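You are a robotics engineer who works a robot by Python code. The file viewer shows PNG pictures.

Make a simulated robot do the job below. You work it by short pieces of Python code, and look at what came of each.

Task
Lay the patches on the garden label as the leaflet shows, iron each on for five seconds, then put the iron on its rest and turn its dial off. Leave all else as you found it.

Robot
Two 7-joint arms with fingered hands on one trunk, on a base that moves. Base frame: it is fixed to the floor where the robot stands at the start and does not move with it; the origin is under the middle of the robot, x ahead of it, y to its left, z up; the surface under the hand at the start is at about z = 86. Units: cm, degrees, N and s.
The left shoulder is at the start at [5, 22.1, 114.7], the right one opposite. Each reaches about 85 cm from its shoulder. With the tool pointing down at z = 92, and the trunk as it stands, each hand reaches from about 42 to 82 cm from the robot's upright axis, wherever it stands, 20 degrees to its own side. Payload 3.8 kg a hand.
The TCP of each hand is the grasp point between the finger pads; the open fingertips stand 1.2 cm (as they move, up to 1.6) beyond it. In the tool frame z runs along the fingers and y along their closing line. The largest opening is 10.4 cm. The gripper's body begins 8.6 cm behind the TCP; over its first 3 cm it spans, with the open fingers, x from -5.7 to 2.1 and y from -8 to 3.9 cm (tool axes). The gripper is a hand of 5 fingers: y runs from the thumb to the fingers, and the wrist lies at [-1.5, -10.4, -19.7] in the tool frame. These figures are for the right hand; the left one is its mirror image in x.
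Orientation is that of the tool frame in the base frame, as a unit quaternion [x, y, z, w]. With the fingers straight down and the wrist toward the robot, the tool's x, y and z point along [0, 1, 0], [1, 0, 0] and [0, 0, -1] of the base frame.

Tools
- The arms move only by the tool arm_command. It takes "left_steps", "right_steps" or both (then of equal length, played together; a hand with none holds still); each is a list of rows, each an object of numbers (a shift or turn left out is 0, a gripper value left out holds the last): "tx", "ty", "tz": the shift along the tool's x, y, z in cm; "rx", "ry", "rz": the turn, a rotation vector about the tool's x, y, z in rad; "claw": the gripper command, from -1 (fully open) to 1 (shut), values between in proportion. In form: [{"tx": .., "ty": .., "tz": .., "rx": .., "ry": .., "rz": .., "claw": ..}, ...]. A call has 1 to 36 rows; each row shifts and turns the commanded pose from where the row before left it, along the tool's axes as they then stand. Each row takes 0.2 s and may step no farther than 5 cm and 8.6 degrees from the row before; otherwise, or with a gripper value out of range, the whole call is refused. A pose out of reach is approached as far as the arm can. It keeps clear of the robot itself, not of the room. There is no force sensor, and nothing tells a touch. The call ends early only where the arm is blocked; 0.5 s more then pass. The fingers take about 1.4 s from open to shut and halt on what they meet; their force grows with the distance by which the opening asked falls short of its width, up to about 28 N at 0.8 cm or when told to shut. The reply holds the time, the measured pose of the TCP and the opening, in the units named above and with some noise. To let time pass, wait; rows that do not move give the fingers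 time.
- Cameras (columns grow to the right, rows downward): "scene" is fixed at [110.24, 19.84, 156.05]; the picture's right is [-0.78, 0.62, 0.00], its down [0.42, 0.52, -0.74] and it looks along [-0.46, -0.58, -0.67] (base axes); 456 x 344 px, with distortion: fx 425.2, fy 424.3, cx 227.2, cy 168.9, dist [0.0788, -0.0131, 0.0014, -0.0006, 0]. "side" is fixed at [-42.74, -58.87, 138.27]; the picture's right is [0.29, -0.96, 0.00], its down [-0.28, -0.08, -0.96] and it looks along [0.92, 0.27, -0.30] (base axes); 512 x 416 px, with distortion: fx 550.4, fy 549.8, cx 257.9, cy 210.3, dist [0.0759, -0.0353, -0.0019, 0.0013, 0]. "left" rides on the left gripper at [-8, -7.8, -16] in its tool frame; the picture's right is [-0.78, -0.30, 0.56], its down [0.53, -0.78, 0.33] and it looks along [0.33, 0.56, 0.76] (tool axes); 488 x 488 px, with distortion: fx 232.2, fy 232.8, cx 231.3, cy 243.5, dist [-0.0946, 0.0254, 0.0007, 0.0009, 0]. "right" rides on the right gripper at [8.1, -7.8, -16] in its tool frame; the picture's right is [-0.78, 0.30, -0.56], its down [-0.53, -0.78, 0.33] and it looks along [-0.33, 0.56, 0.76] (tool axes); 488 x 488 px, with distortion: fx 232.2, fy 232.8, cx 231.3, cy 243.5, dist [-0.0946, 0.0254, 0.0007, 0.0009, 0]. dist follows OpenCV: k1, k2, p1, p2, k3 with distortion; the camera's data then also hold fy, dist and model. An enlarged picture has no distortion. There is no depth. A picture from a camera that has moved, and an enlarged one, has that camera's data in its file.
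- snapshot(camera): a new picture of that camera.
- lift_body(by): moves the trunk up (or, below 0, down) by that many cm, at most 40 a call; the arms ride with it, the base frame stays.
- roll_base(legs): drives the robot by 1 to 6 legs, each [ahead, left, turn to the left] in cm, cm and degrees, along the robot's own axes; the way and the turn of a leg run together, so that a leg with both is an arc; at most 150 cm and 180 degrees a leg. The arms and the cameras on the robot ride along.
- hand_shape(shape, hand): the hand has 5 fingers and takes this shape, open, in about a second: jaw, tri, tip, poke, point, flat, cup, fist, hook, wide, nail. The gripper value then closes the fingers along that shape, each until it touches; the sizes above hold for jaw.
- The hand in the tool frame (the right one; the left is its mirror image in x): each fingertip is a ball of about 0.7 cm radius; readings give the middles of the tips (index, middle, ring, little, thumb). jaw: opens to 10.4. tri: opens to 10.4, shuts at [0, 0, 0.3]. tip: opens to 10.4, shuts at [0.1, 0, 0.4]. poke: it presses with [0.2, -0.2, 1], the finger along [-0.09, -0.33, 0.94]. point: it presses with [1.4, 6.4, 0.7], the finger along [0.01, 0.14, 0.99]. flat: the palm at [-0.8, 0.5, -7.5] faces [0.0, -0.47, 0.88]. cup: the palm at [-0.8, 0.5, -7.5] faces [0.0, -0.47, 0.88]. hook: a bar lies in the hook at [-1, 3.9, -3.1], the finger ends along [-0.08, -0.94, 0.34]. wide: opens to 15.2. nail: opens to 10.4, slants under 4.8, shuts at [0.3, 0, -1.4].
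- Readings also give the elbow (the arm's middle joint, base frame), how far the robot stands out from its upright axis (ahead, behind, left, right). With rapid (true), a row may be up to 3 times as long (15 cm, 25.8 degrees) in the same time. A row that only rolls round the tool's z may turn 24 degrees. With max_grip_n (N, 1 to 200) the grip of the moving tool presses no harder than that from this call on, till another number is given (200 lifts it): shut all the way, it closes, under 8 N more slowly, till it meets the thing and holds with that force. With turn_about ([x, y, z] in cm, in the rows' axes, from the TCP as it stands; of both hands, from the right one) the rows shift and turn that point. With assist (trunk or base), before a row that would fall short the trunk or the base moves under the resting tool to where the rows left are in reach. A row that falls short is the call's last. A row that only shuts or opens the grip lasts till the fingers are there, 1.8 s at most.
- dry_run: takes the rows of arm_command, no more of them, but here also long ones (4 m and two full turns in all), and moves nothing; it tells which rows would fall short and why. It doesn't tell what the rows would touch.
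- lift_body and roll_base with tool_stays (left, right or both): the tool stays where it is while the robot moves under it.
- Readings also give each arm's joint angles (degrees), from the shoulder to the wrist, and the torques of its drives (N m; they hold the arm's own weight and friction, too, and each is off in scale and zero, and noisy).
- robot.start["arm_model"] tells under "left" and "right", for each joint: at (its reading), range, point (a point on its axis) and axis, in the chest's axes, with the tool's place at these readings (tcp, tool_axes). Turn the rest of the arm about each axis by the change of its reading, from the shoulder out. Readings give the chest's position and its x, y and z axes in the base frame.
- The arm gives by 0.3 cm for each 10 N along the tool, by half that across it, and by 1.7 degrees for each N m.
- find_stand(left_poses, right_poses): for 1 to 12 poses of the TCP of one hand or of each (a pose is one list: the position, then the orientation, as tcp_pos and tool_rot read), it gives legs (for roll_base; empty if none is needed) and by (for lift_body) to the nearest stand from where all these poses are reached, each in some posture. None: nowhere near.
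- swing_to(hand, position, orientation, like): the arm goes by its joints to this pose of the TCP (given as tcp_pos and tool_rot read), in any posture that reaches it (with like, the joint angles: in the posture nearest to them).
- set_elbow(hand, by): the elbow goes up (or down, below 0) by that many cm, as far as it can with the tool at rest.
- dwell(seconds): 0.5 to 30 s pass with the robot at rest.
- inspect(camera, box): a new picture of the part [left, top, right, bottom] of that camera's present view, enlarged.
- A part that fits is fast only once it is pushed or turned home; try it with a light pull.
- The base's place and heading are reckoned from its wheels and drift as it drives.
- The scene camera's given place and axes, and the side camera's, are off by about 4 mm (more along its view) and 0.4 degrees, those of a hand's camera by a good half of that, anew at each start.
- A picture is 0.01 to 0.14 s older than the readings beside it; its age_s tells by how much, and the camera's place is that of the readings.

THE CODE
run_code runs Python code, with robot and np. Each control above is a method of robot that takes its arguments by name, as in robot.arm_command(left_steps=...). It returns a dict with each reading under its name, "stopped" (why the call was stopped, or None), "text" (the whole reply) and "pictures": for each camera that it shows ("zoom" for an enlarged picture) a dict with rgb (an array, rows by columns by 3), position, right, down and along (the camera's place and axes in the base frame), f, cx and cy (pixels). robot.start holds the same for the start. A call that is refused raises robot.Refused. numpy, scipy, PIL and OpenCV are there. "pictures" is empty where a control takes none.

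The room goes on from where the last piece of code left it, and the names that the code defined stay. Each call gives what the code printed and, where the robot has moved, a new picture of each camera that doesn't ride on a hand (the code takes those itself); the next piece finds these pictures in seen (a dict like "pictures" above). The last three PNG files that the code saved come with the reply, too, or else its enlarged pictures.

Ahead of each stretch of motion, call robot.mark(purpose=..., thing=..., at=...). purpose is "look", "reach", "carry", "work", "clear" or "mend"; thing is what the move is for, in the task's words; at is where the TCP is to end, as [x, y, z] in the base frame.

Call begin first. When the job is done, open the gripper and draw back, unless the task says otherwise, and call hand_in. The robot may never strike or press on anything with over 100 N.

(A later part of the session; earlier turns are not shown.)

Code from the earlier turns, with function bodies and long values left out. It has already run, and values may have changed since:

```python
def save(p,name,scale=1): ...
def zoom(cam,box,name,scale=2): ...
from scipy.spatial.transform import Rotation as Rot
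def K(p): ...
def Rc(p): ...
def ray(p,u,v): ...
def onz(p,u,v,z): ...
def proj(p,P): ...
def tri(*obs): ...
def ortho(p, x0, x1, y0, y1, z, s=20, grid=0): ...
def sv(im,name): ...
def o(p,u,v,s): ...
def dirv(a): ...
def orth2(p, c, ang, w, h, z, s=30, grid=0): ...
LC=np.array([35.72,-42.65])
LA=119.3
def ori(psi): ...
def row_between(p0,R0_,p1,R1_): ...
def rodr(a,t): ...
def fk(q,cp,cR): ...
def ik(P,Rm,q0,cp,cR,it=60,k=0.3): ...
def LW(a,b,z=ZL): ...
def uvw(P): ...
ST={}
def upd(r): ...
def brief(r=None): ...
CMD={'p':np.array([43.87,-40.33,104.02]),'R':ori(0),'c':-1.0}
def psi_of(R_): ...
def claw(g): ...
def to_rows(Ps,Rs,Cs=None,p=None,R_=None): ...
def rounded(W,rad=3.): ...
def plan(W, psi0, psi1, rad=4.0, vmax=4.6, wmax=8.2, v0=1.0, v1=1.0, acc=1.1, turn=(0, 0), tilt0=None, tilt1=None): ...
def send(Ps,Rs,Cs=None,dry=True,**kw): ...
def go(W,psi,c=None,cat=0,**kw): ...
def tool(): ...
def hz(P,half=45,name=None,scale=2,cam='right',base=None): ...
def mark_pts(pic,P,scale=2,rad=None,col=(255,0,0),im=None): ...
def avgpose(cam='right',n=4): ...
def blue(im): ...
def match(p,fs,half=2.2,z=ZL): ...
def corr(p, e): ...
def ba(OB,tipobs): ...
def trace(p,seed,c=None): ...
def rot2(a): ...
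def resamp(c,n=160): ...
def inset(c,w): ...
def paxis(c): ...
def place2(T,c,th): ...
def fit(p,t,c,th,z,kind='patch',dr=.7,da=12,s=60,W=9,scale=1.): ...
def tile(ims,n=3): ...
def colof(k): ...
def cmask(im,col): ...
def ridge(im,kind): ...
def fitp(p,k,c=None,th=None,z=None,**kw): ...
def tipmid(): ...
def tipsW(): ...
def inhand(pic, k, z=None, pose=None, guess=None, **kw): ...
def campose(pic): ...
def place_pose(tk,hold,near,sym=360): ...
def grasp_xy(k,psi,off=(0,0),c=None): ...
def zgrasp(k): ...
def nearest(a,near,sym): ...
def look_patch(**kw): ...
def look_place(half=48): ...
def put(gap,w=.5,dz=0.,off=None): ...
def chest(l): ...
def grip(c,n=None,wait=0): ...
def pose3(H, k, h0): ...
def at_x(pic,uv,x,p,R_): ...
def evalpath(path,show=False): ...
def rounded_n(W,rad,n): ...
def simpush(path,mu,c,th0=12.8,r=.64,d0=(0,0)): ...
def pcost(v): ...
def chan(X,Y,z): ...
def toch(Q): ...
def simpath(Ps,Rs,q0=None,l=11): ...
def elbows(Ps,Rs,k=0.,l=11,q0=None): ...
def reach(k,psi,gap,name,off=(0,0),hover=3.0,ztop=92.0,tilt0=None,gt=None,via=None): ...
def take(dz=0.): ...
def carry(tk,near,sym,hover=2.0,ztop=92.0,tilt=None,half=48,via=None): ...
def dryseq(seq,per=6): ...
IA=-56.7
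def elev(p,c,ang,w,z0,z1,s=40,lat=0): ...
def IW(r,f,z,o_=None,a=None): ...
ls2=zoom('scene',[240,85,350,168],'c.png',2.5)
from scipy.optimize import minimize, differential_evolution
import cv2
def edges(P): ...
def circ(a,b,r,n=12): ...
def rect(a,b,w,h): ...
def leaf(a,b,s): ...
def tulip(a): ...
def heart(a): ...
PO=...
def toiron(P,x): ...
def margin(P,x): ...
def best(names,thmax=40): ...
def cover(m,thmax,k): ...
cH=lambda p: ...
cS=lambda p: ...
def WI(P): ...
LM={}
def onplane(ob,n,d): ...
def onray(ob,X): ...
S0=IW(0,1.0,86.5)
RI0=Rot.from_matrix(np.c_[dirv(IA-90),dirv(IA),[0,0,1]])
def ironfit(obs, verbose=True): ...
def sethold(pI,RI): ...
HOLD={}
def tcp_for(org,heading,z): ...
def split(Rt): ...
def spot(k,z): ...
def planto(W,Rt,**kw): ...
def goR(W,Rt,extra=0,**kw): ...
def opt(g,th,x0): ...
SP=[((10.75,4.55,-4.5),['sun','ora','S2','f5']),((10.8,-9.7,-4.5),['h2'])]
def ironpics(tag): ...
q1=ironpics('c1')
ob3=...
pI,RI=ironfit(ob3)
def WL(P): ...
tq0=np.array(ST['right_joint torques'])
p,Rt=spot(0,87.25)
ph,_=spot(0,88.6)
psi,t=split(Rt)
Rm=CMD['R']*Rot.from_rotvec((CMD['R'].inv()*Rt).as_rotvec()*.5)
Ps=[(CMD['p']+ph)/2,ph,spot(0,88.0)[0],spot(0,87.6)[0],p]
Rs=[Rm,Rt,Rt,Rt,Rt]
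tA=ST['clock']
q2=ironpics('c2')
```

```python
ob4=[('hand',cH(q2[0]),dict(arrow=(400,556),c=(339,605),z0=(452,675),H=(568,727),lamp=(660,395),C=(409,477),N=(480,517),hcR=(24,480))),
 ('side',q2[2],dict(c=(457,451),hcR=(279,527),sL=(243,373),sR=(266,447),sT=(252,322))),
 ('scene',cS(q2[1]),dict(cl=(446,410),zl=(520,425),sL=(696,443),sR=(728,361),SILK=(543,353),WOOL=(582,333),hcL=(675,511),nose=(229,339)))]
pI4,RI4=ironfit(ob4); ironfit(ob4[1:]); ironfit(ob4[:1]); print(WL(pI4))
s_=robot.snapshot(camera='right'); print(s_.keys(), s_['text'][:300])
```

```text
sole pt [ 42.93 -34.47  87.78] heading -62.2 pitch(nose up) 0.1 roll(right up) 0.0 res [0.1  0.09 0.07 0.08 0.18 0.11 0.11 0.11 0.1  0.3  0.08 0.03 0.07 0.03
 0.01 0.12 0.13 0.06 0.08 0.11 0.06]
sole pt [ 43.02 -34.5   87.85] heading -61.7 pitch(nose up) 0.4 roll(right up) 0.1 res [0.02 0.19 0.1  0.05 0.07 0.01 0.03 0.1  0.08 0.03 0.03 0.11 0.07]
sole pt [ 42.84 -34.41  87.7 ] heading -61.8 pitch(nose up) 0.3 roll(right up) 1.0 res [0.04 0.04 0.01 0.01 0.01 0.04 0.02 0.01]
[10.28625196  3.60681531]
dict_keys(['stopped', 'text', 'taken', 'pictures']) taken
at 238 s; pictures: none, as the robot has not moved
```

```python
def hop_rows(k,zp=87.3,zc=90.4):
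    p1,Rt=spot(k,88.35); pc,_=spot(k,zc); up=CMD['p'].copy(); up[2]=pc[2]
    Ps,Rs,psi,t=planto([up,pc,p1],Rt,rad=1.4,v0=.6,v1=.5,vmax=3.0,acc=.5,turn=(2.2,1.5))
    Ps+=[spot(k,87.8)[0],spot(k,zp)[0]]; Rs+=[Rt,Rt]
    return Ps,Rs,psi,t
def hold_till(tc,dur=5.3):
    # tc: clock at first contact
    r=upd(robot.dwell(seconds=2.0)); left=tc+dur-.35-ST['clock']
    if left>=.5: upd(robot.dwell(seconds=float(left)))
    print('held from',tc,'to',ST['clock'],'z',ST['right_tcp_pos'][2],'cmd',CMD['p'][2].round(2),'tq',ST['right_joint torques'])
SP[1]=((10.9,-9.65,-2.0),['h2'])
Ps,Rs,psi,t=hop_rows(1); print(len(Ps),np.round(Ps,1)[:,2], robot.dry_run(right_steps=to_rows(Ps,Rs))['text'][:40])
hold_till(237.45,5.45)
robot.mark(purpose='work',thing='iron on the patches (heart)',at=[float(x) for x in Ps[-1]])
t_l=ST['clock']; r=send(Ps,Rs,dry=False); CMD['psi']=psi; CMD['t']=t
brief(); print(t_l,len(Ps),Ps[-1].round(2),ST['right_fingertips'], ST['right_joint torques'])
q3=ironpics('c3')
```

```text
13 [94.7 95.8 97.  97.  97.  97.  97.  97.  96.7 95.7 95.  94.4 93.9] every row is in reach
right fingertips a
held from 237.45 to 242.5 z 94.52 cmd 93.9 tq [6.17, 9.15, 6.01, 1.74, 0.19, 0.2, -0.02]
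t 245.6 stop None pos [50.26, -46.37, 94.45] psi 33.0 z [ 0.026  0.077 -0.997] gap 1.68 q [22.0, 62.1, -12.5, 74.4, 93.0, -63.4, -47.2] elb [9.78, -47.2, 113.98]
242.5 13 [ 50.24 -46.46  93.95] [[0.86, 1.37, 0.41], [-1.16, 0.75, 0.32], [-2.77, 1.83, -0.16], [-4.2, 1.0, -1.36], [-0.03, -1.71, 0.09]] [9.33, 10.24, 5.75, 3.47, 0.72, 0.21, -0.05]
at 246 s; pictures: scene, side, c3h.png, c3s.png, c3d.png
```

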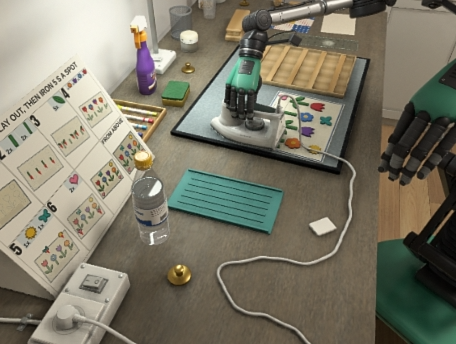

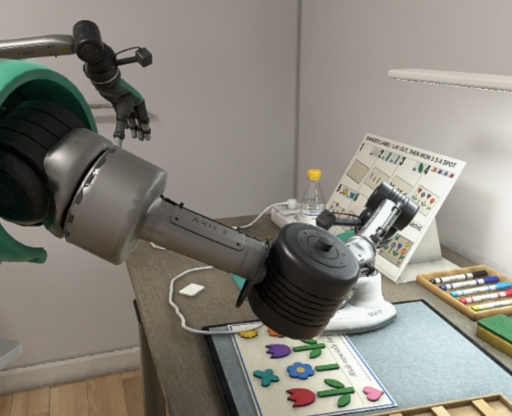

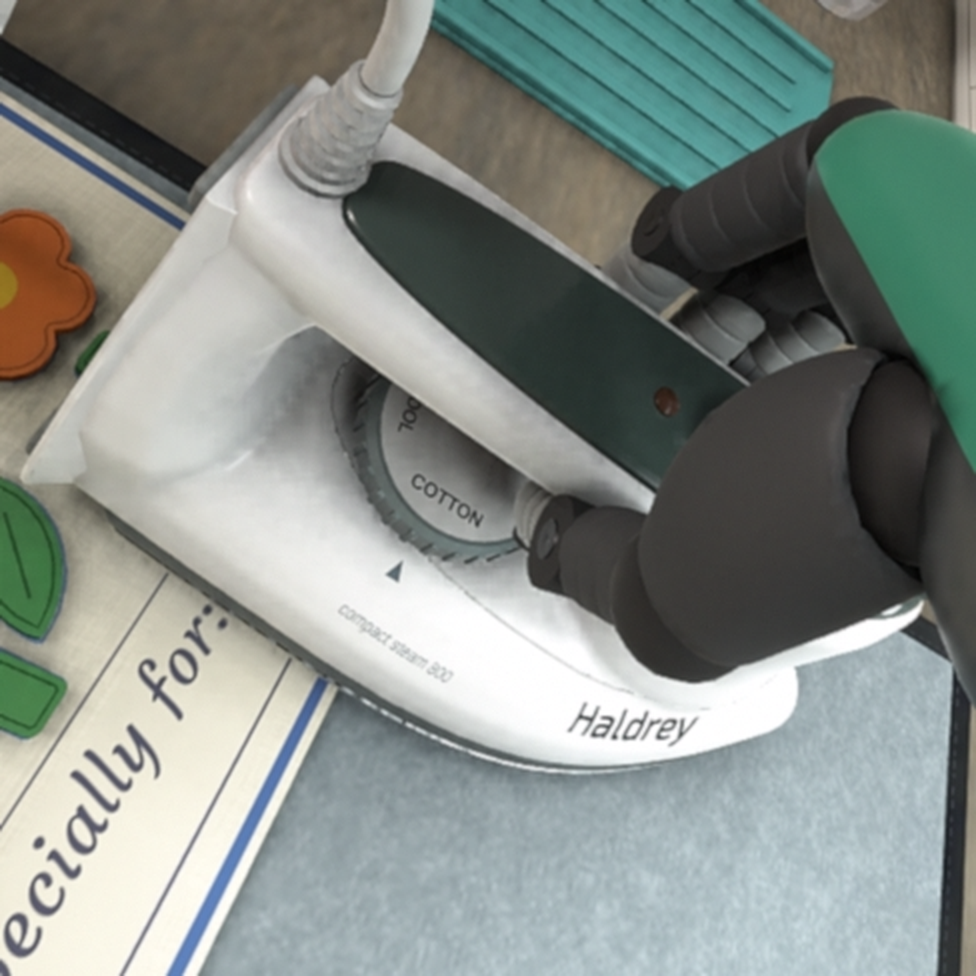

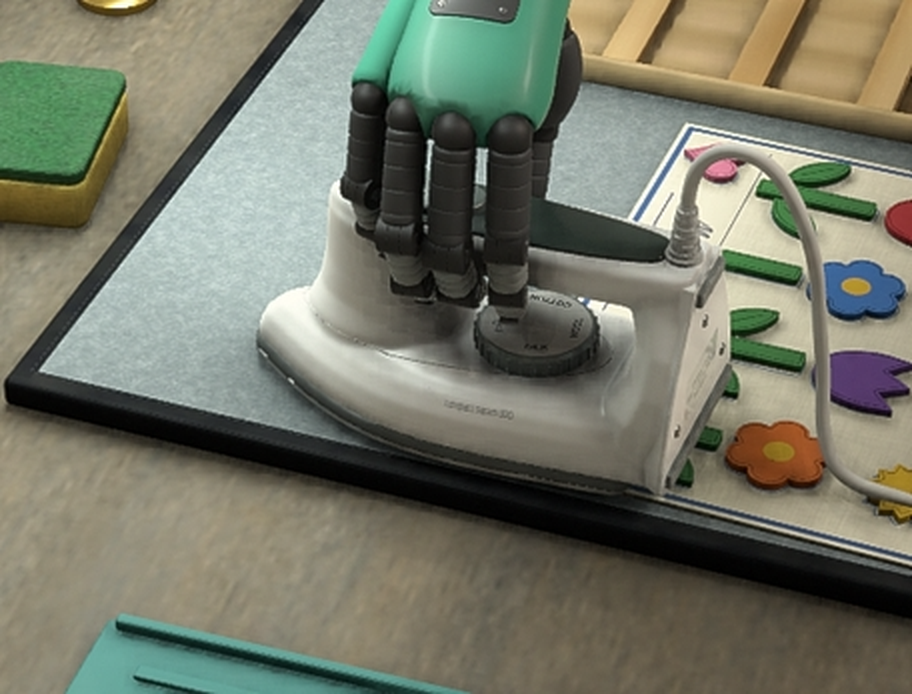

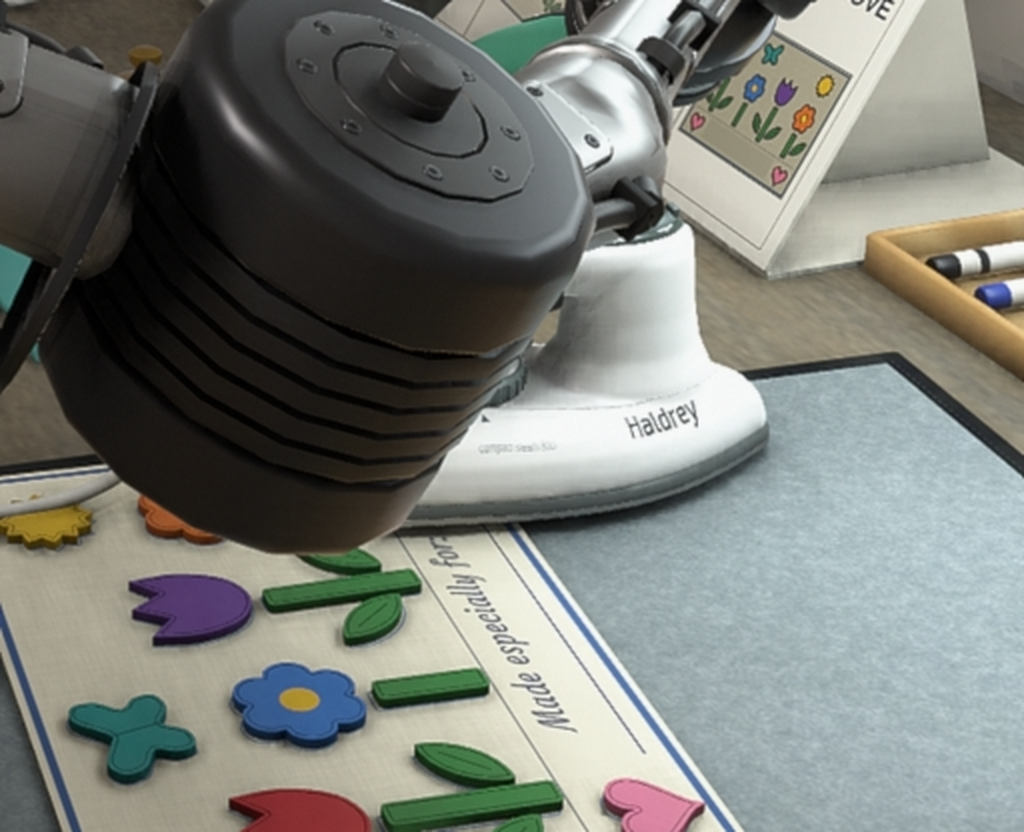

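```python
ob5=[('hand',cH(q3[0]),dict(arrow=(402,560),c=(339,609),z0=(452,679),H=(568,731),lamp=(666,401),C=(412,481),N=(482,521),hcR=(22,481))),
 ('side',q3[2],dict(arrow=(485,414),c=(479,449),z0=(557,446),H=(632,439))),
 ('scene',cS(q3[1]),dict(cl=(444,403),zl=(514,417),sL=(677,431),sR=(718,359),sT=(705,321),SILK=(536,346),WOOL=(576,328),hcL=(661,494),nose=(258,345)))]
pI5,RI5=ironfit(ob5); ironfit(ob5[1:]); ironfit(ob5[:1]); print(WL(pI5))
ls3=zoom('scene',[240,85,350,168],'d_now.png',2); save(ls2,'d_before.png',2)
zz=hz([LW(9.6,3,87.8)],half=55,name='d_hand.png',scale=2)
```

```text
sole pt [ 50.09 -46.65  87.67] heading -61.5 pitch(nose up) -0.7 roll(right up) 1.3 res [0.05 0.04 0.01 0.02 0.06 0.04 0.04 0.06 0.09 0.03 0.09 0.08 0.05 0.11
 0.06 0.42 0.27 0.09 0.05 0.04 0.22]
sole pt [ 50.14 -46.65  87.66] heading -61.2 pitch(nose up) -0.2 roll(right up) 0.8 res [0.1  0.07 0.08 0.08 0.03 0.09 0.07 0.36 0.22 0.07 0.02 0.06 0.29]
sole pt [ 50.06 -46.64  87.77] heading -61.7 pitch(nose up) -1.0 roll(right up) 1.2 res [0.04 0.05 0.   0.   0.01 0.04 0.02 0.01]
[ 10.57773356 -10.52276952]
at 246 s; pictures: d_now.png, d_before.png, d_hand.png
```

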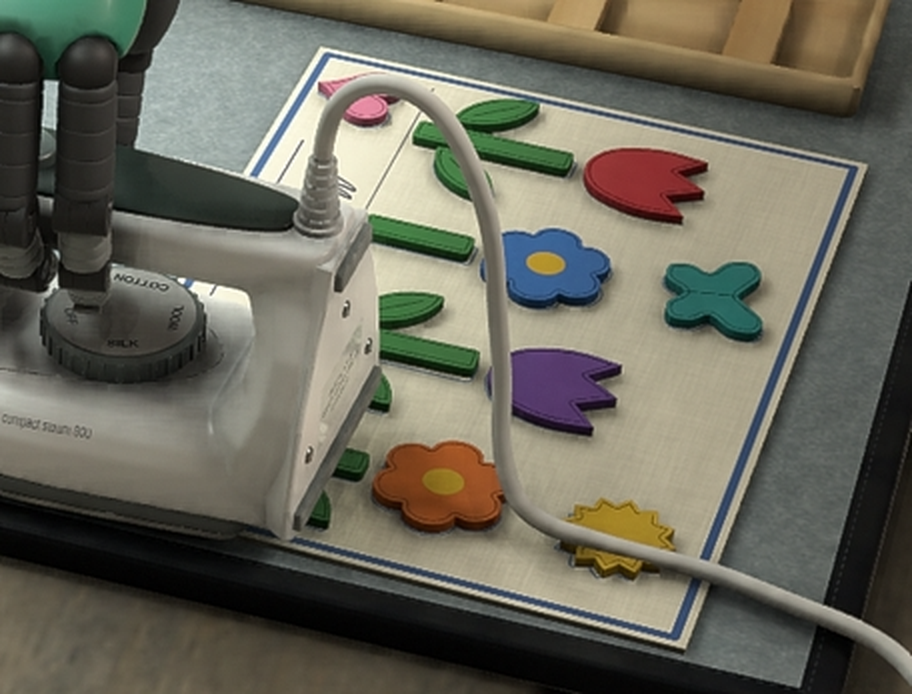

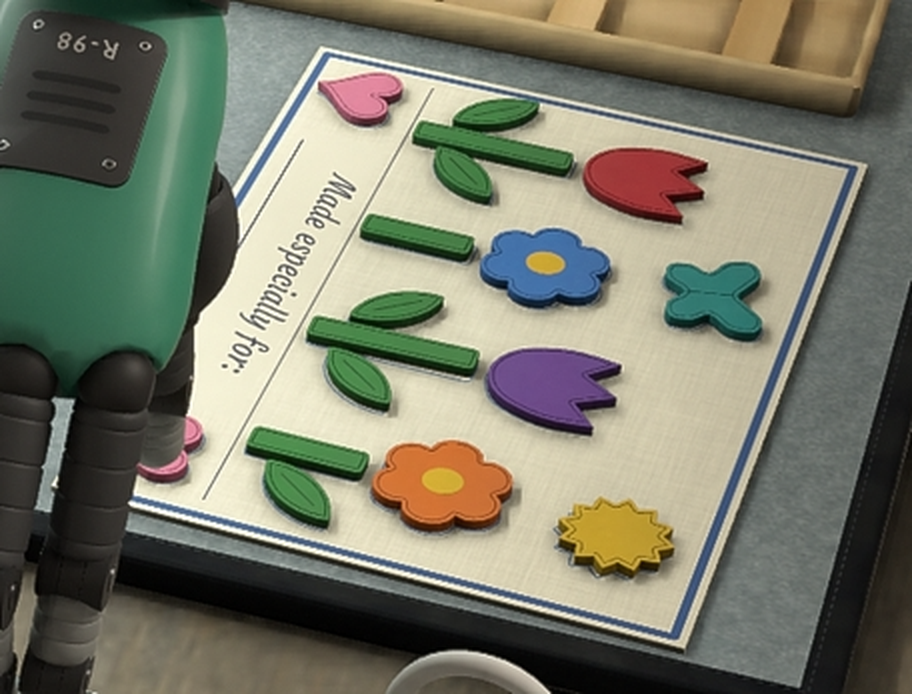

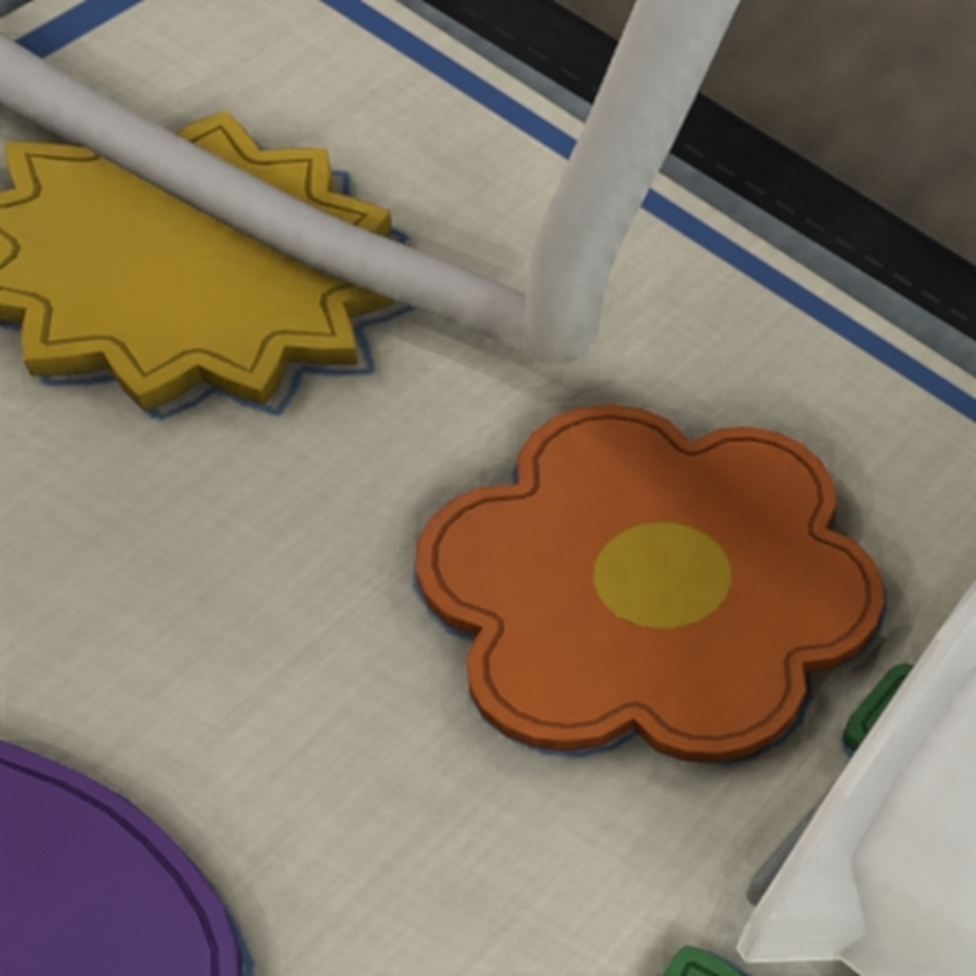

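```python
A=ls2['rgb'].astype(float); B=np.mean([robot.inspect(camera='scene',box=[240,85,350,168])['pictures']['zoom']['rgb'].astype(float) for _ in range(3)],0)
rat=(cv2.GaussianBlur(B,(0,0),.8)+8)/(cv2.GaussianBlur(A,(0,0),.8)+8)
im=np.clip((rat-.6)/.6*255,0,255).astype(np.uint8); sv(cv2.resize(im,None,fx=2,fy=2,interpolation=cv2.INTER_CUBIC),'d_ratio.png')
c=lambda I:cv2.resize(I[205:300,160:350].astype(np.uint8),None,fx=5,fy=5,interpolation=cv2.INTER_CUBIC)
sv(np.vstack([c(A),c(B)]),'d_cmp.png')
```

```text
at 246 s; pictures: d_ratio.png, d_cmp.png
```

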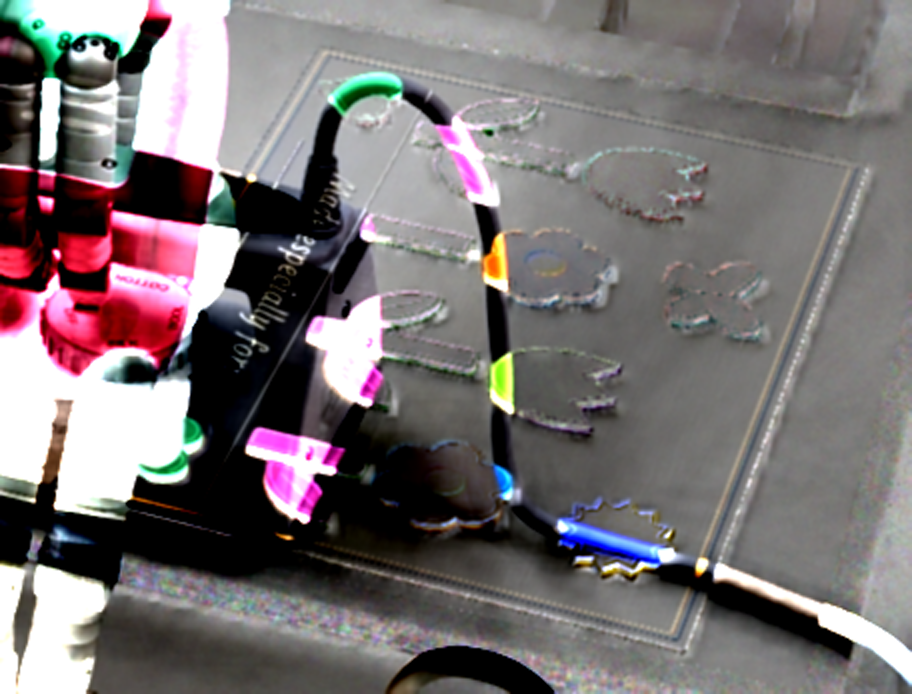

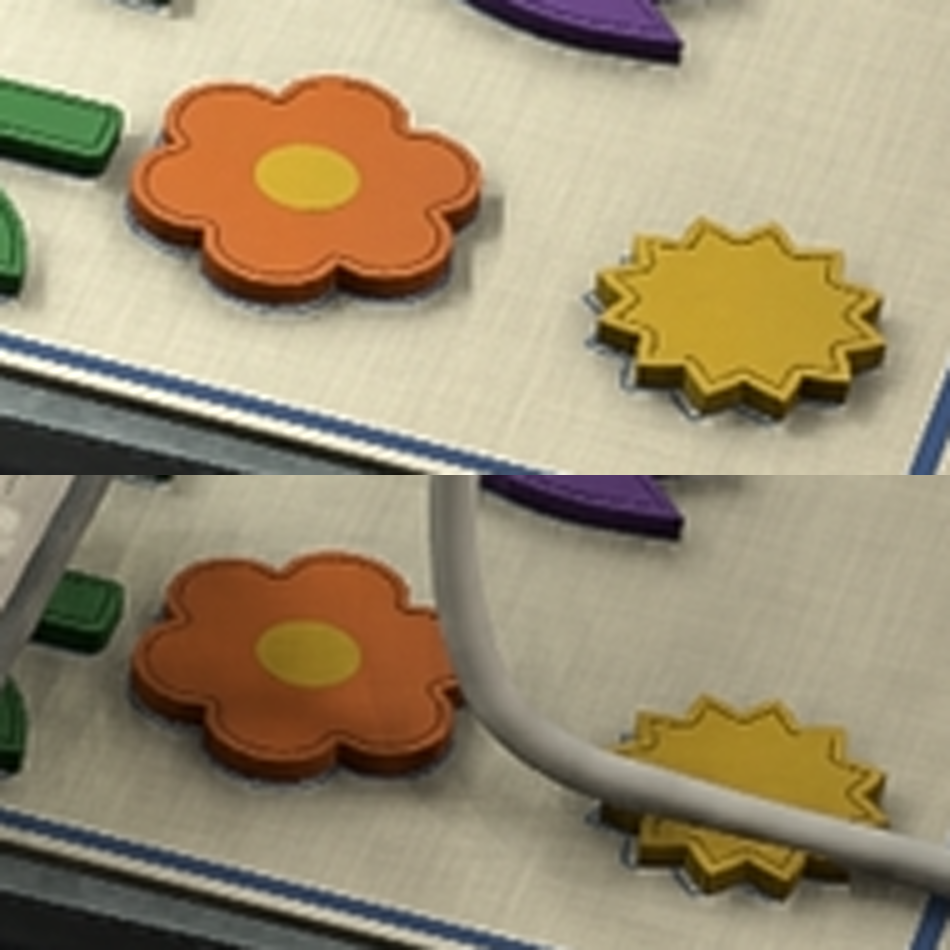

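```python
found=[];seenid=set()
def scan(name,v,d=0):
    if id(v) in seenid or d>3: return
    if isinstance(v,dict):
        seenid.add(id(v))
        if 'rgb' in v and 'position' in v: found.append((name,v)); return
        for k,w in list(v.items())[:60]: scan(name+'.'+str(k),w,d+1)
    elif isinstance(v,(list,tuple)) and len(v)<80:
        for k,w in enumerate(v): scan(name+'[%d]'%k,w,d+1)
scan('start',robot.start)
for k,v in list(globals().items()):
    if not k.startswith('__') and k not in('found',): scan(k,v)
tiles=[];nm=[]
for n,p in found:
    try:
        q=cS(p) if np.linalg.norm(np.array(p['position'])-[110.24,19.84,156.05])<2 else p
        u,v=proj(q,LM['lamp'])[0]; Hh,Ww=p['rgb'].shape[:2]
        dist=np.linalg.norm(LM['lamp']-np.array(p['position'])); rad=max(4,int(2.0*K(p)[0][0,0]/dist))
        if rad<u<Ww-rad and rad<v<Hh-rad:
            t_=cv2.resize(p['rgb'][int(v)-rad:int(v)+rad+1,int(u)-rad:int(u)+rad+1].astype(np.uint8),(120,120),interpolation=cv2.INTER_CUBIC).copy()
            cv2.putText(t_,n[-16:],(2,12),0,.38,(255,255,0),1); tiles.append(t_); nm.append(n)
    except Exception as e: pass
print(len(found),len(tiles))
while len(tiles)%8: tiles.append(np.zeros((120,120,3),np.uint8))
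sv(np.vstack([np.hstack(tiles[i:i+8]) for i in range(0,min(len(tiles),80),8)]),'d_lamps.png')
```

```text
108 49
at 246 s; pictures: d_lamps.png
```

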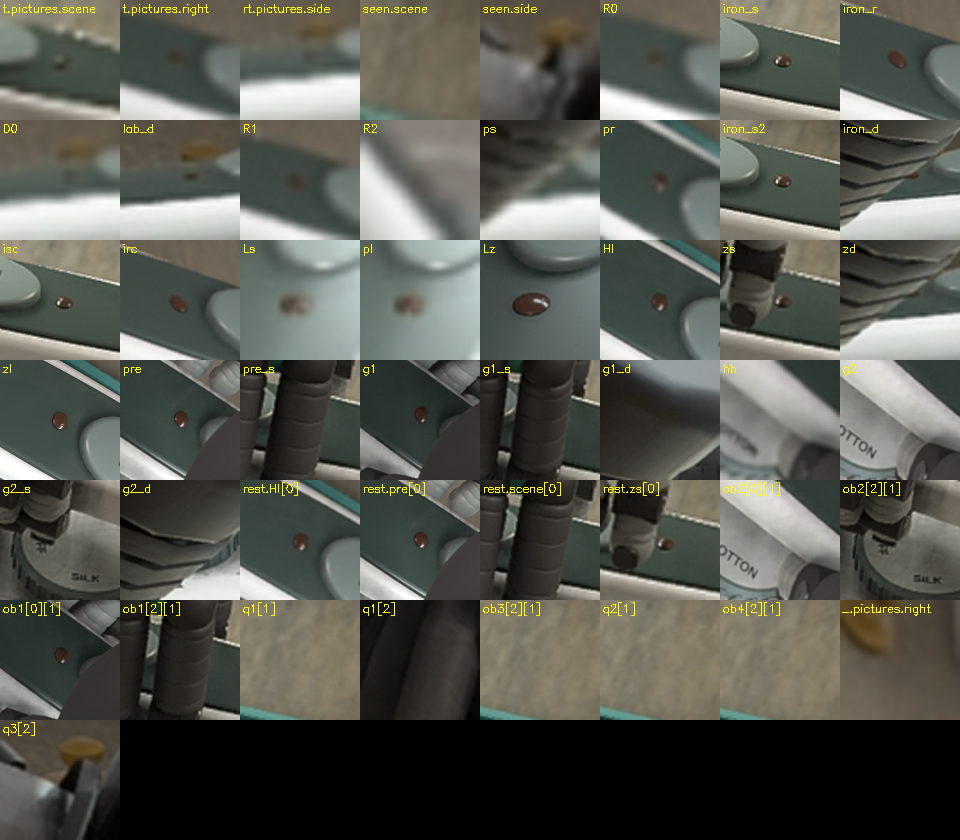

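```python
def lampcol():
    Pl=CMD['p']+CMD['R'].apply(HOLD['p'])+(CMD['R']*HOLD['R']).apply(RI0.inv().apply(LM['lamp']-S0))
    p=hz([Pl],half=14); return cv2.resize(p['rgb'].astype(np.uint8),(160,160))
LT=[]
def hold_till(tc,dur=5.45):
    upd(robot.dwell(seconds=2.0)); LT.append(lampcol()); left=tc+dur-.35-ST['clock']
    if left>=.5: upd(robot.dwell(seconds=float(left))); LT.append(lampcol())
    print('held from',tc,'to',ST['clock'],'z',ST['right_tcp_pos'][2],'cmd',CMD['p'][2].round(2),'tq',ST['right_joint torques'])
SP[2]=((3.55,.5,-3.0),SP[2][1])
hold_till(245.3)
pc,Rt=spot(2,90.6); up=CMD['p'].copy(); up[2]=pc[2]+.3
robot.mark(purpose='work',thing='iron on the patches (purple tulip, stem, two leaves)',at=[float(x) for x in spot(2,87.3)[0]])
r=goR([up,pc+[0,0,.3],spot(2,89.9)[0]],Rt,rad=1.4,v0=.6,v1=.5,vmax=3.0,acc=.5,turn=(2.2,1.0))
brief(); print(ST['right_fingertips'], ST['right_joint torques'])
q4=ironpics('c4')
```

```text
held from 245.3 to 250.4 z 94.35 cmd 93.95 tq [9.03, 9.7, 5.3, 3.74, 0.52, 0.23, -0.02]
t 252.7 stop None pos [38.79, -41.17, 96.67] psi 32.4 z [ 0.031  0.072 -0.997] gap 1.68 q [-30.0, 60.4, 32.3, 110.0, 89.1, -61.1, -33.9] elb [-2.78, -48.33, 114.18]
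[[0.66, 1.4, 0.3], [-1.08, 0.69, 0.22], [-2.8, 1.71, -0.19], [-4.34, 0.89, -1.35], [-0.04, -1.72, 0.26]] [7.17, 10.05, 9.2, 4.38, 0.92, 0.92, 0.09]
at 253 s; pictures: scene, side, c4h.png, c4s.png, c4d.png
```

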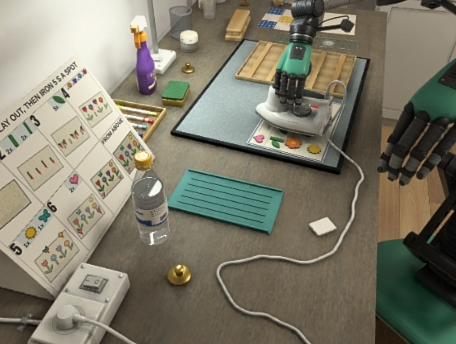

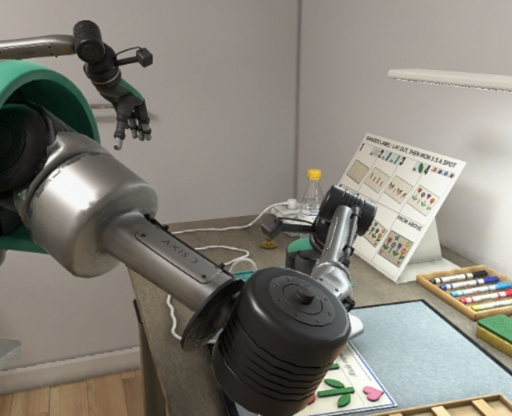

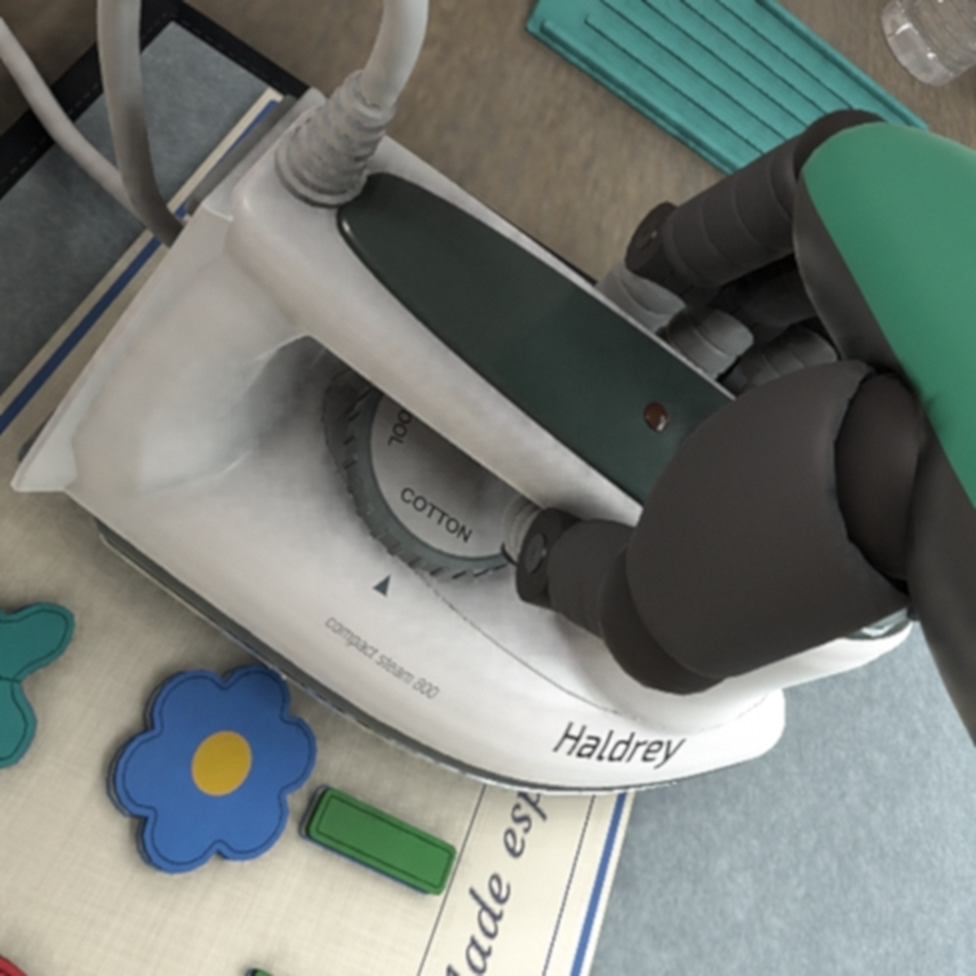

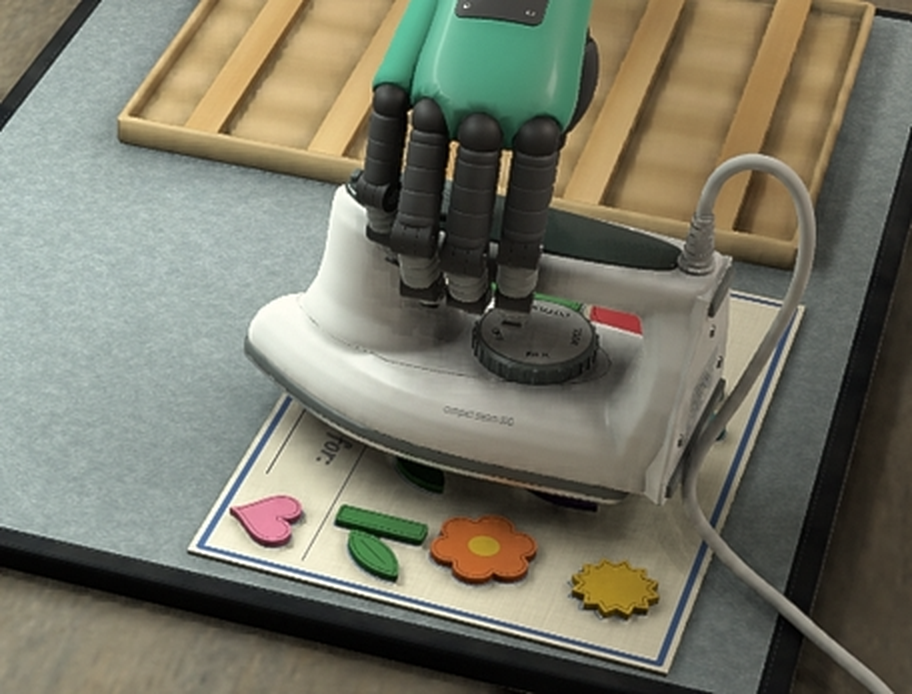

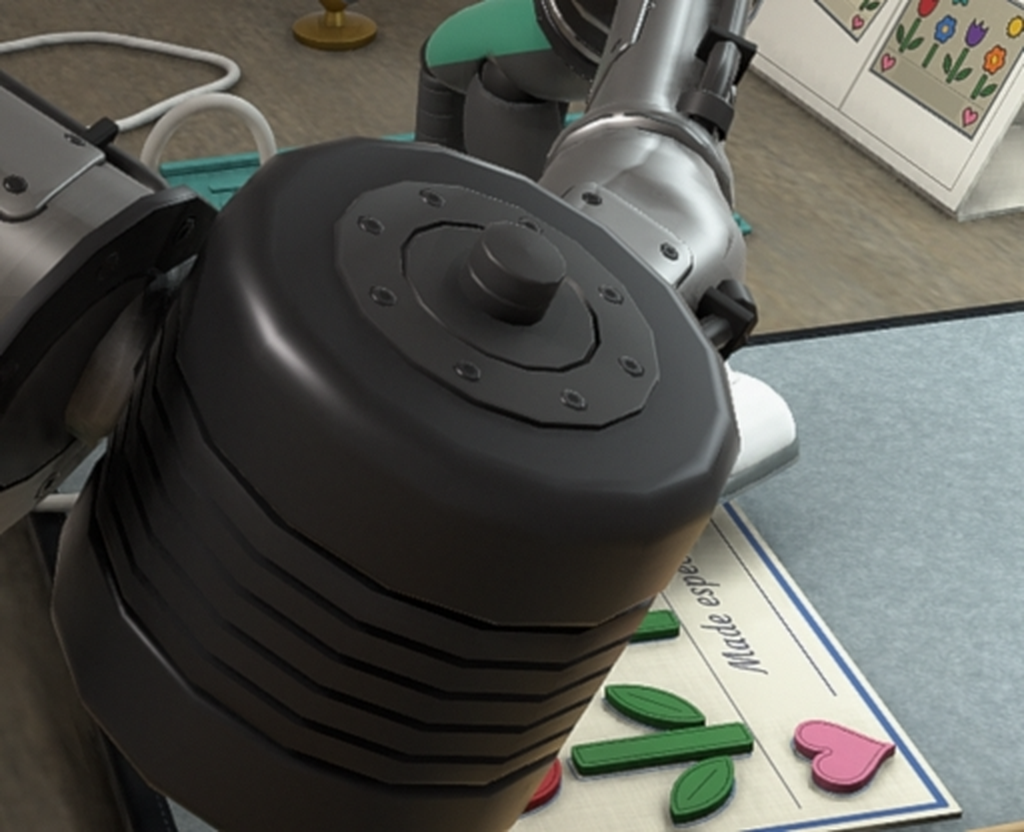

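```python
ob6=[('hand',cH(q4[0]),dict(arrow=(389,574),c=(326,620),z0=(438,696),H=(554,752),lamp=(656,415),C=(401,494),N=(470,537),hcR=(13,488))),
 ('scene',cS(q4[1]),dict(cl=(444,409),zl=(514,422),sL=(681,441),sR=(720,361),SILK=(537,354),WOOL=(576,335),hcL=(659,503),nose=(246,351)))]
pI6,RI6=ironfit(ob6); ironfit(ob6[:1]); print(WL(pI6),WL(CMD['p']+CMD['R'].apply(HOLD['p'])))
M=RI6.as_matrix(); ok=abs(M[2,0])<.05 and abs(M[2,1])<.04 and np.linalg.norm(WL(pI6)-WL(CMD['p']+CMD['R'].apply(HOLD['p'])))<.6
print(ok)
if ok:
    Rt=spot(2,88)[1]; Ps=[spot(2,z)[0] for z in(89.1,88.35,87.8,87.3)]
    tl=ST['clock']; r=send(Ps,[Rt]*4); brief(); print(tl,Ps[-1].round(2),ST['right_joint torques'])
    q5=ironpics('c5')
```

```text
sole pt [ 38.58 -41.58  89.84] heading -63.7 pitch(nose up) -0.9 roll(right up) 1.9 res [0.03 0.01 0.03 0.04 0.02 0.04 0.02 0.04 0.04 0.07 0.07 0.02 0.03 0.03
 0.16 0.13]
sole pt [ 38.6  -41.63  89.87] heading -64.0 pitch(nose up) -0.3 roll(right up) 1.8 res [0.03 0.02 0.   0.   0.01 0.04 0.   0.  ]
[ 3.01682205 -0.46794563] [ 3.49766407 -0.49862951]
True
t 254.0 stop None pos [38.8, -41.32, 94.52] psi 32.4 z [ 0.041  0.071 -0.997] gap 1.63 q [-30.1, 60.1, 29.2, 108.4, 88.9, -57.8, -36.1] elb [-3.0, -47.96, 113.8]
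252.7 [ 38.85 -41.21  93.95] [3.37, 8.08, 4.78, 3.46, 0.5, 0.45, 0.13]
at 257 s; pictures: scene, side, c5h.png, c5s.png, c5d.png
```

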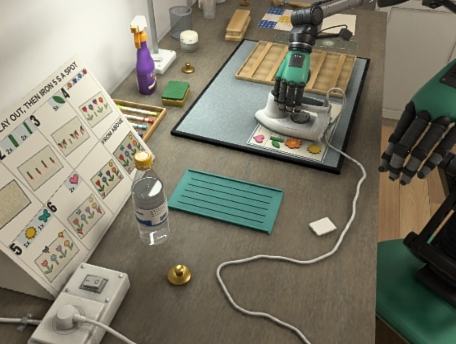

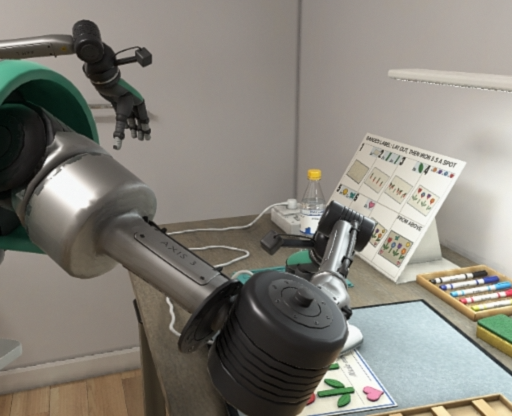

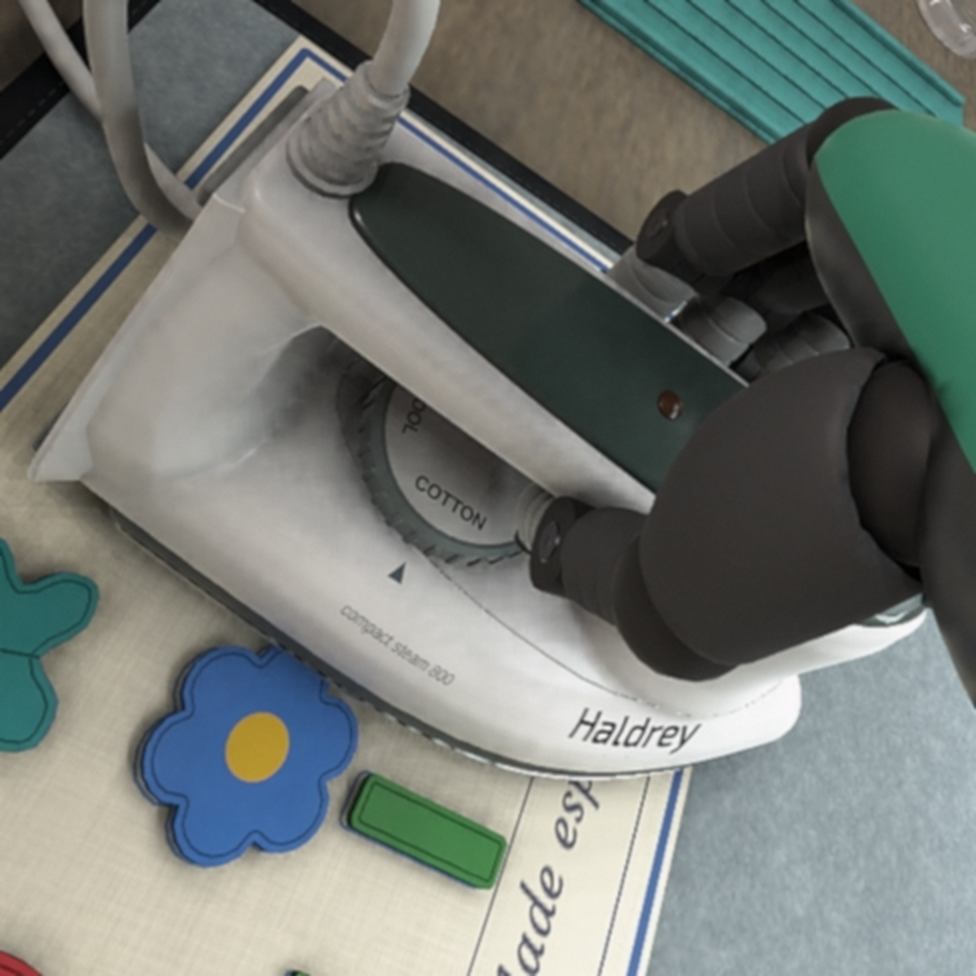

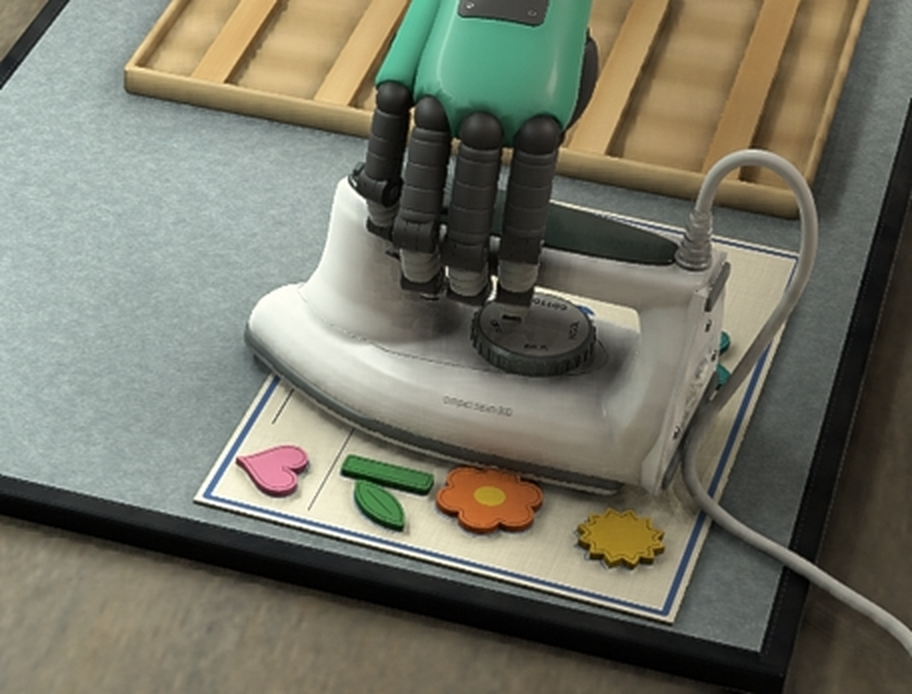

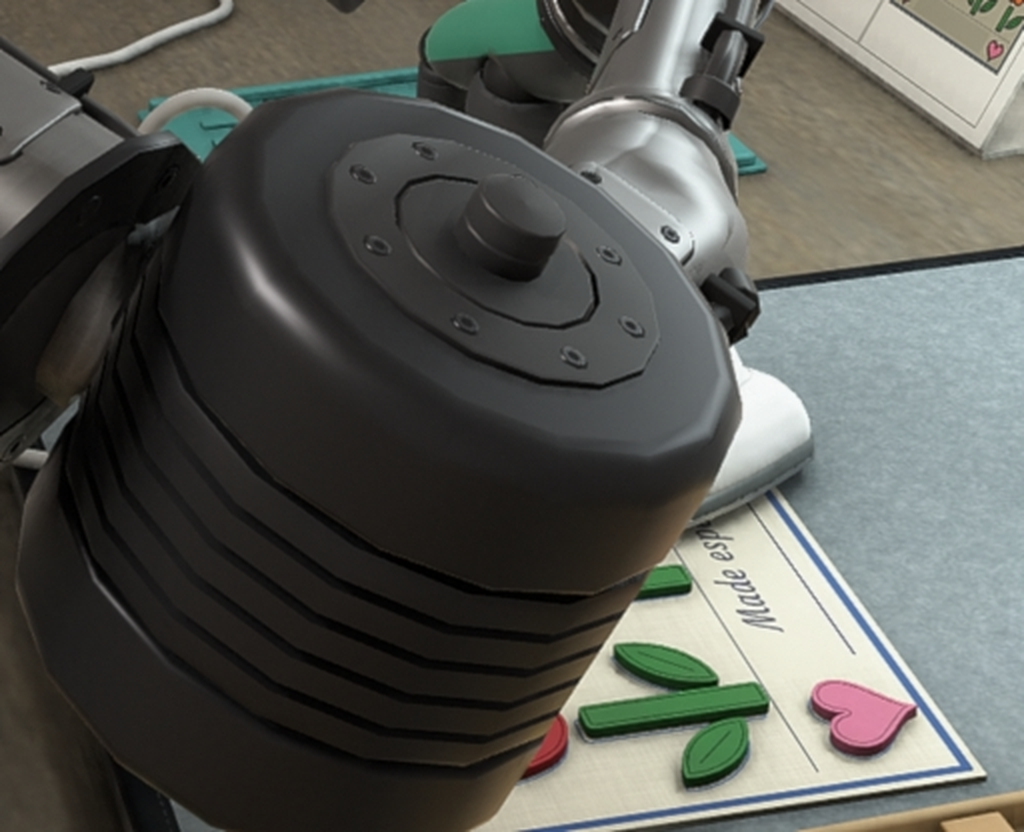

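```python
def hold_till(tc,dur=5.45):
    upd(robot.dwell(seconds=0.5)); left=tc+dur-.35-ST['clock']
    if left>=.3: upd(robot.dwell(seconds=float(max(left,.5))))
    print('held from',tc,'to',ST['clock'],'z',ST['right_tcp_pos'][2],'cmd',CMD['p'][2].round(2),'tq',ST['right_joint torques'])
SP[3]=((-2.55,4.2,-4.0),SP[3][1])
pc,Rt=spot(3,90.9); up=CMD['p'].copy(); up[2]=pc[2]
via=pc+dirv(LA)*2.2+dirv(LA-90)*1.5
hold_till(253.7)
robot.mark(purpose='work',thing='iron on the patches (butterfly, blue flower, stem)',at=[float(x) for x in spot(3,87.3)[0]])
r=goR([up,via,pc,spot(3,89.9)[0]],Rt,rad=1.4,v0=.6,v1=.5,vmax=3.0,acc=.5,turn=(2.2,1.0))
brief(); print(ST['right_fingertips'], ST['right_joint torques'])
q6=ironpics('c6')
```

```text
held from 253.7 to 259.0 z 94.46 cmd 93.95 tq [3.47, 8.02, 4.88, 3.55, 0.54, 0.27, 0.12]
t 261.5 stop None pos [31.56, -40.93, 96.64] psi 31.0 z [ 0.027  0.077 -0.997] gap 1.61 q [-42.4, 45.9, 46.8, 121.5, 86.6, -67.3, -36.7] elb [-9.65, -44.57, 111.42]
[[0.7, 1.33, 0.39], [-1.03, 0.78, 0.28], [-2.74, 1.67, -0.08], [-4.34, 0.89, -1.35], [-0.04, -1.72, 0.26]] [3.55, 7.77, 8.13, 4.88, 1.04, 1.1, 0.12]
at 262 s; pictures: scene, side, c6h.png, c6s.png, c6d.png
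```

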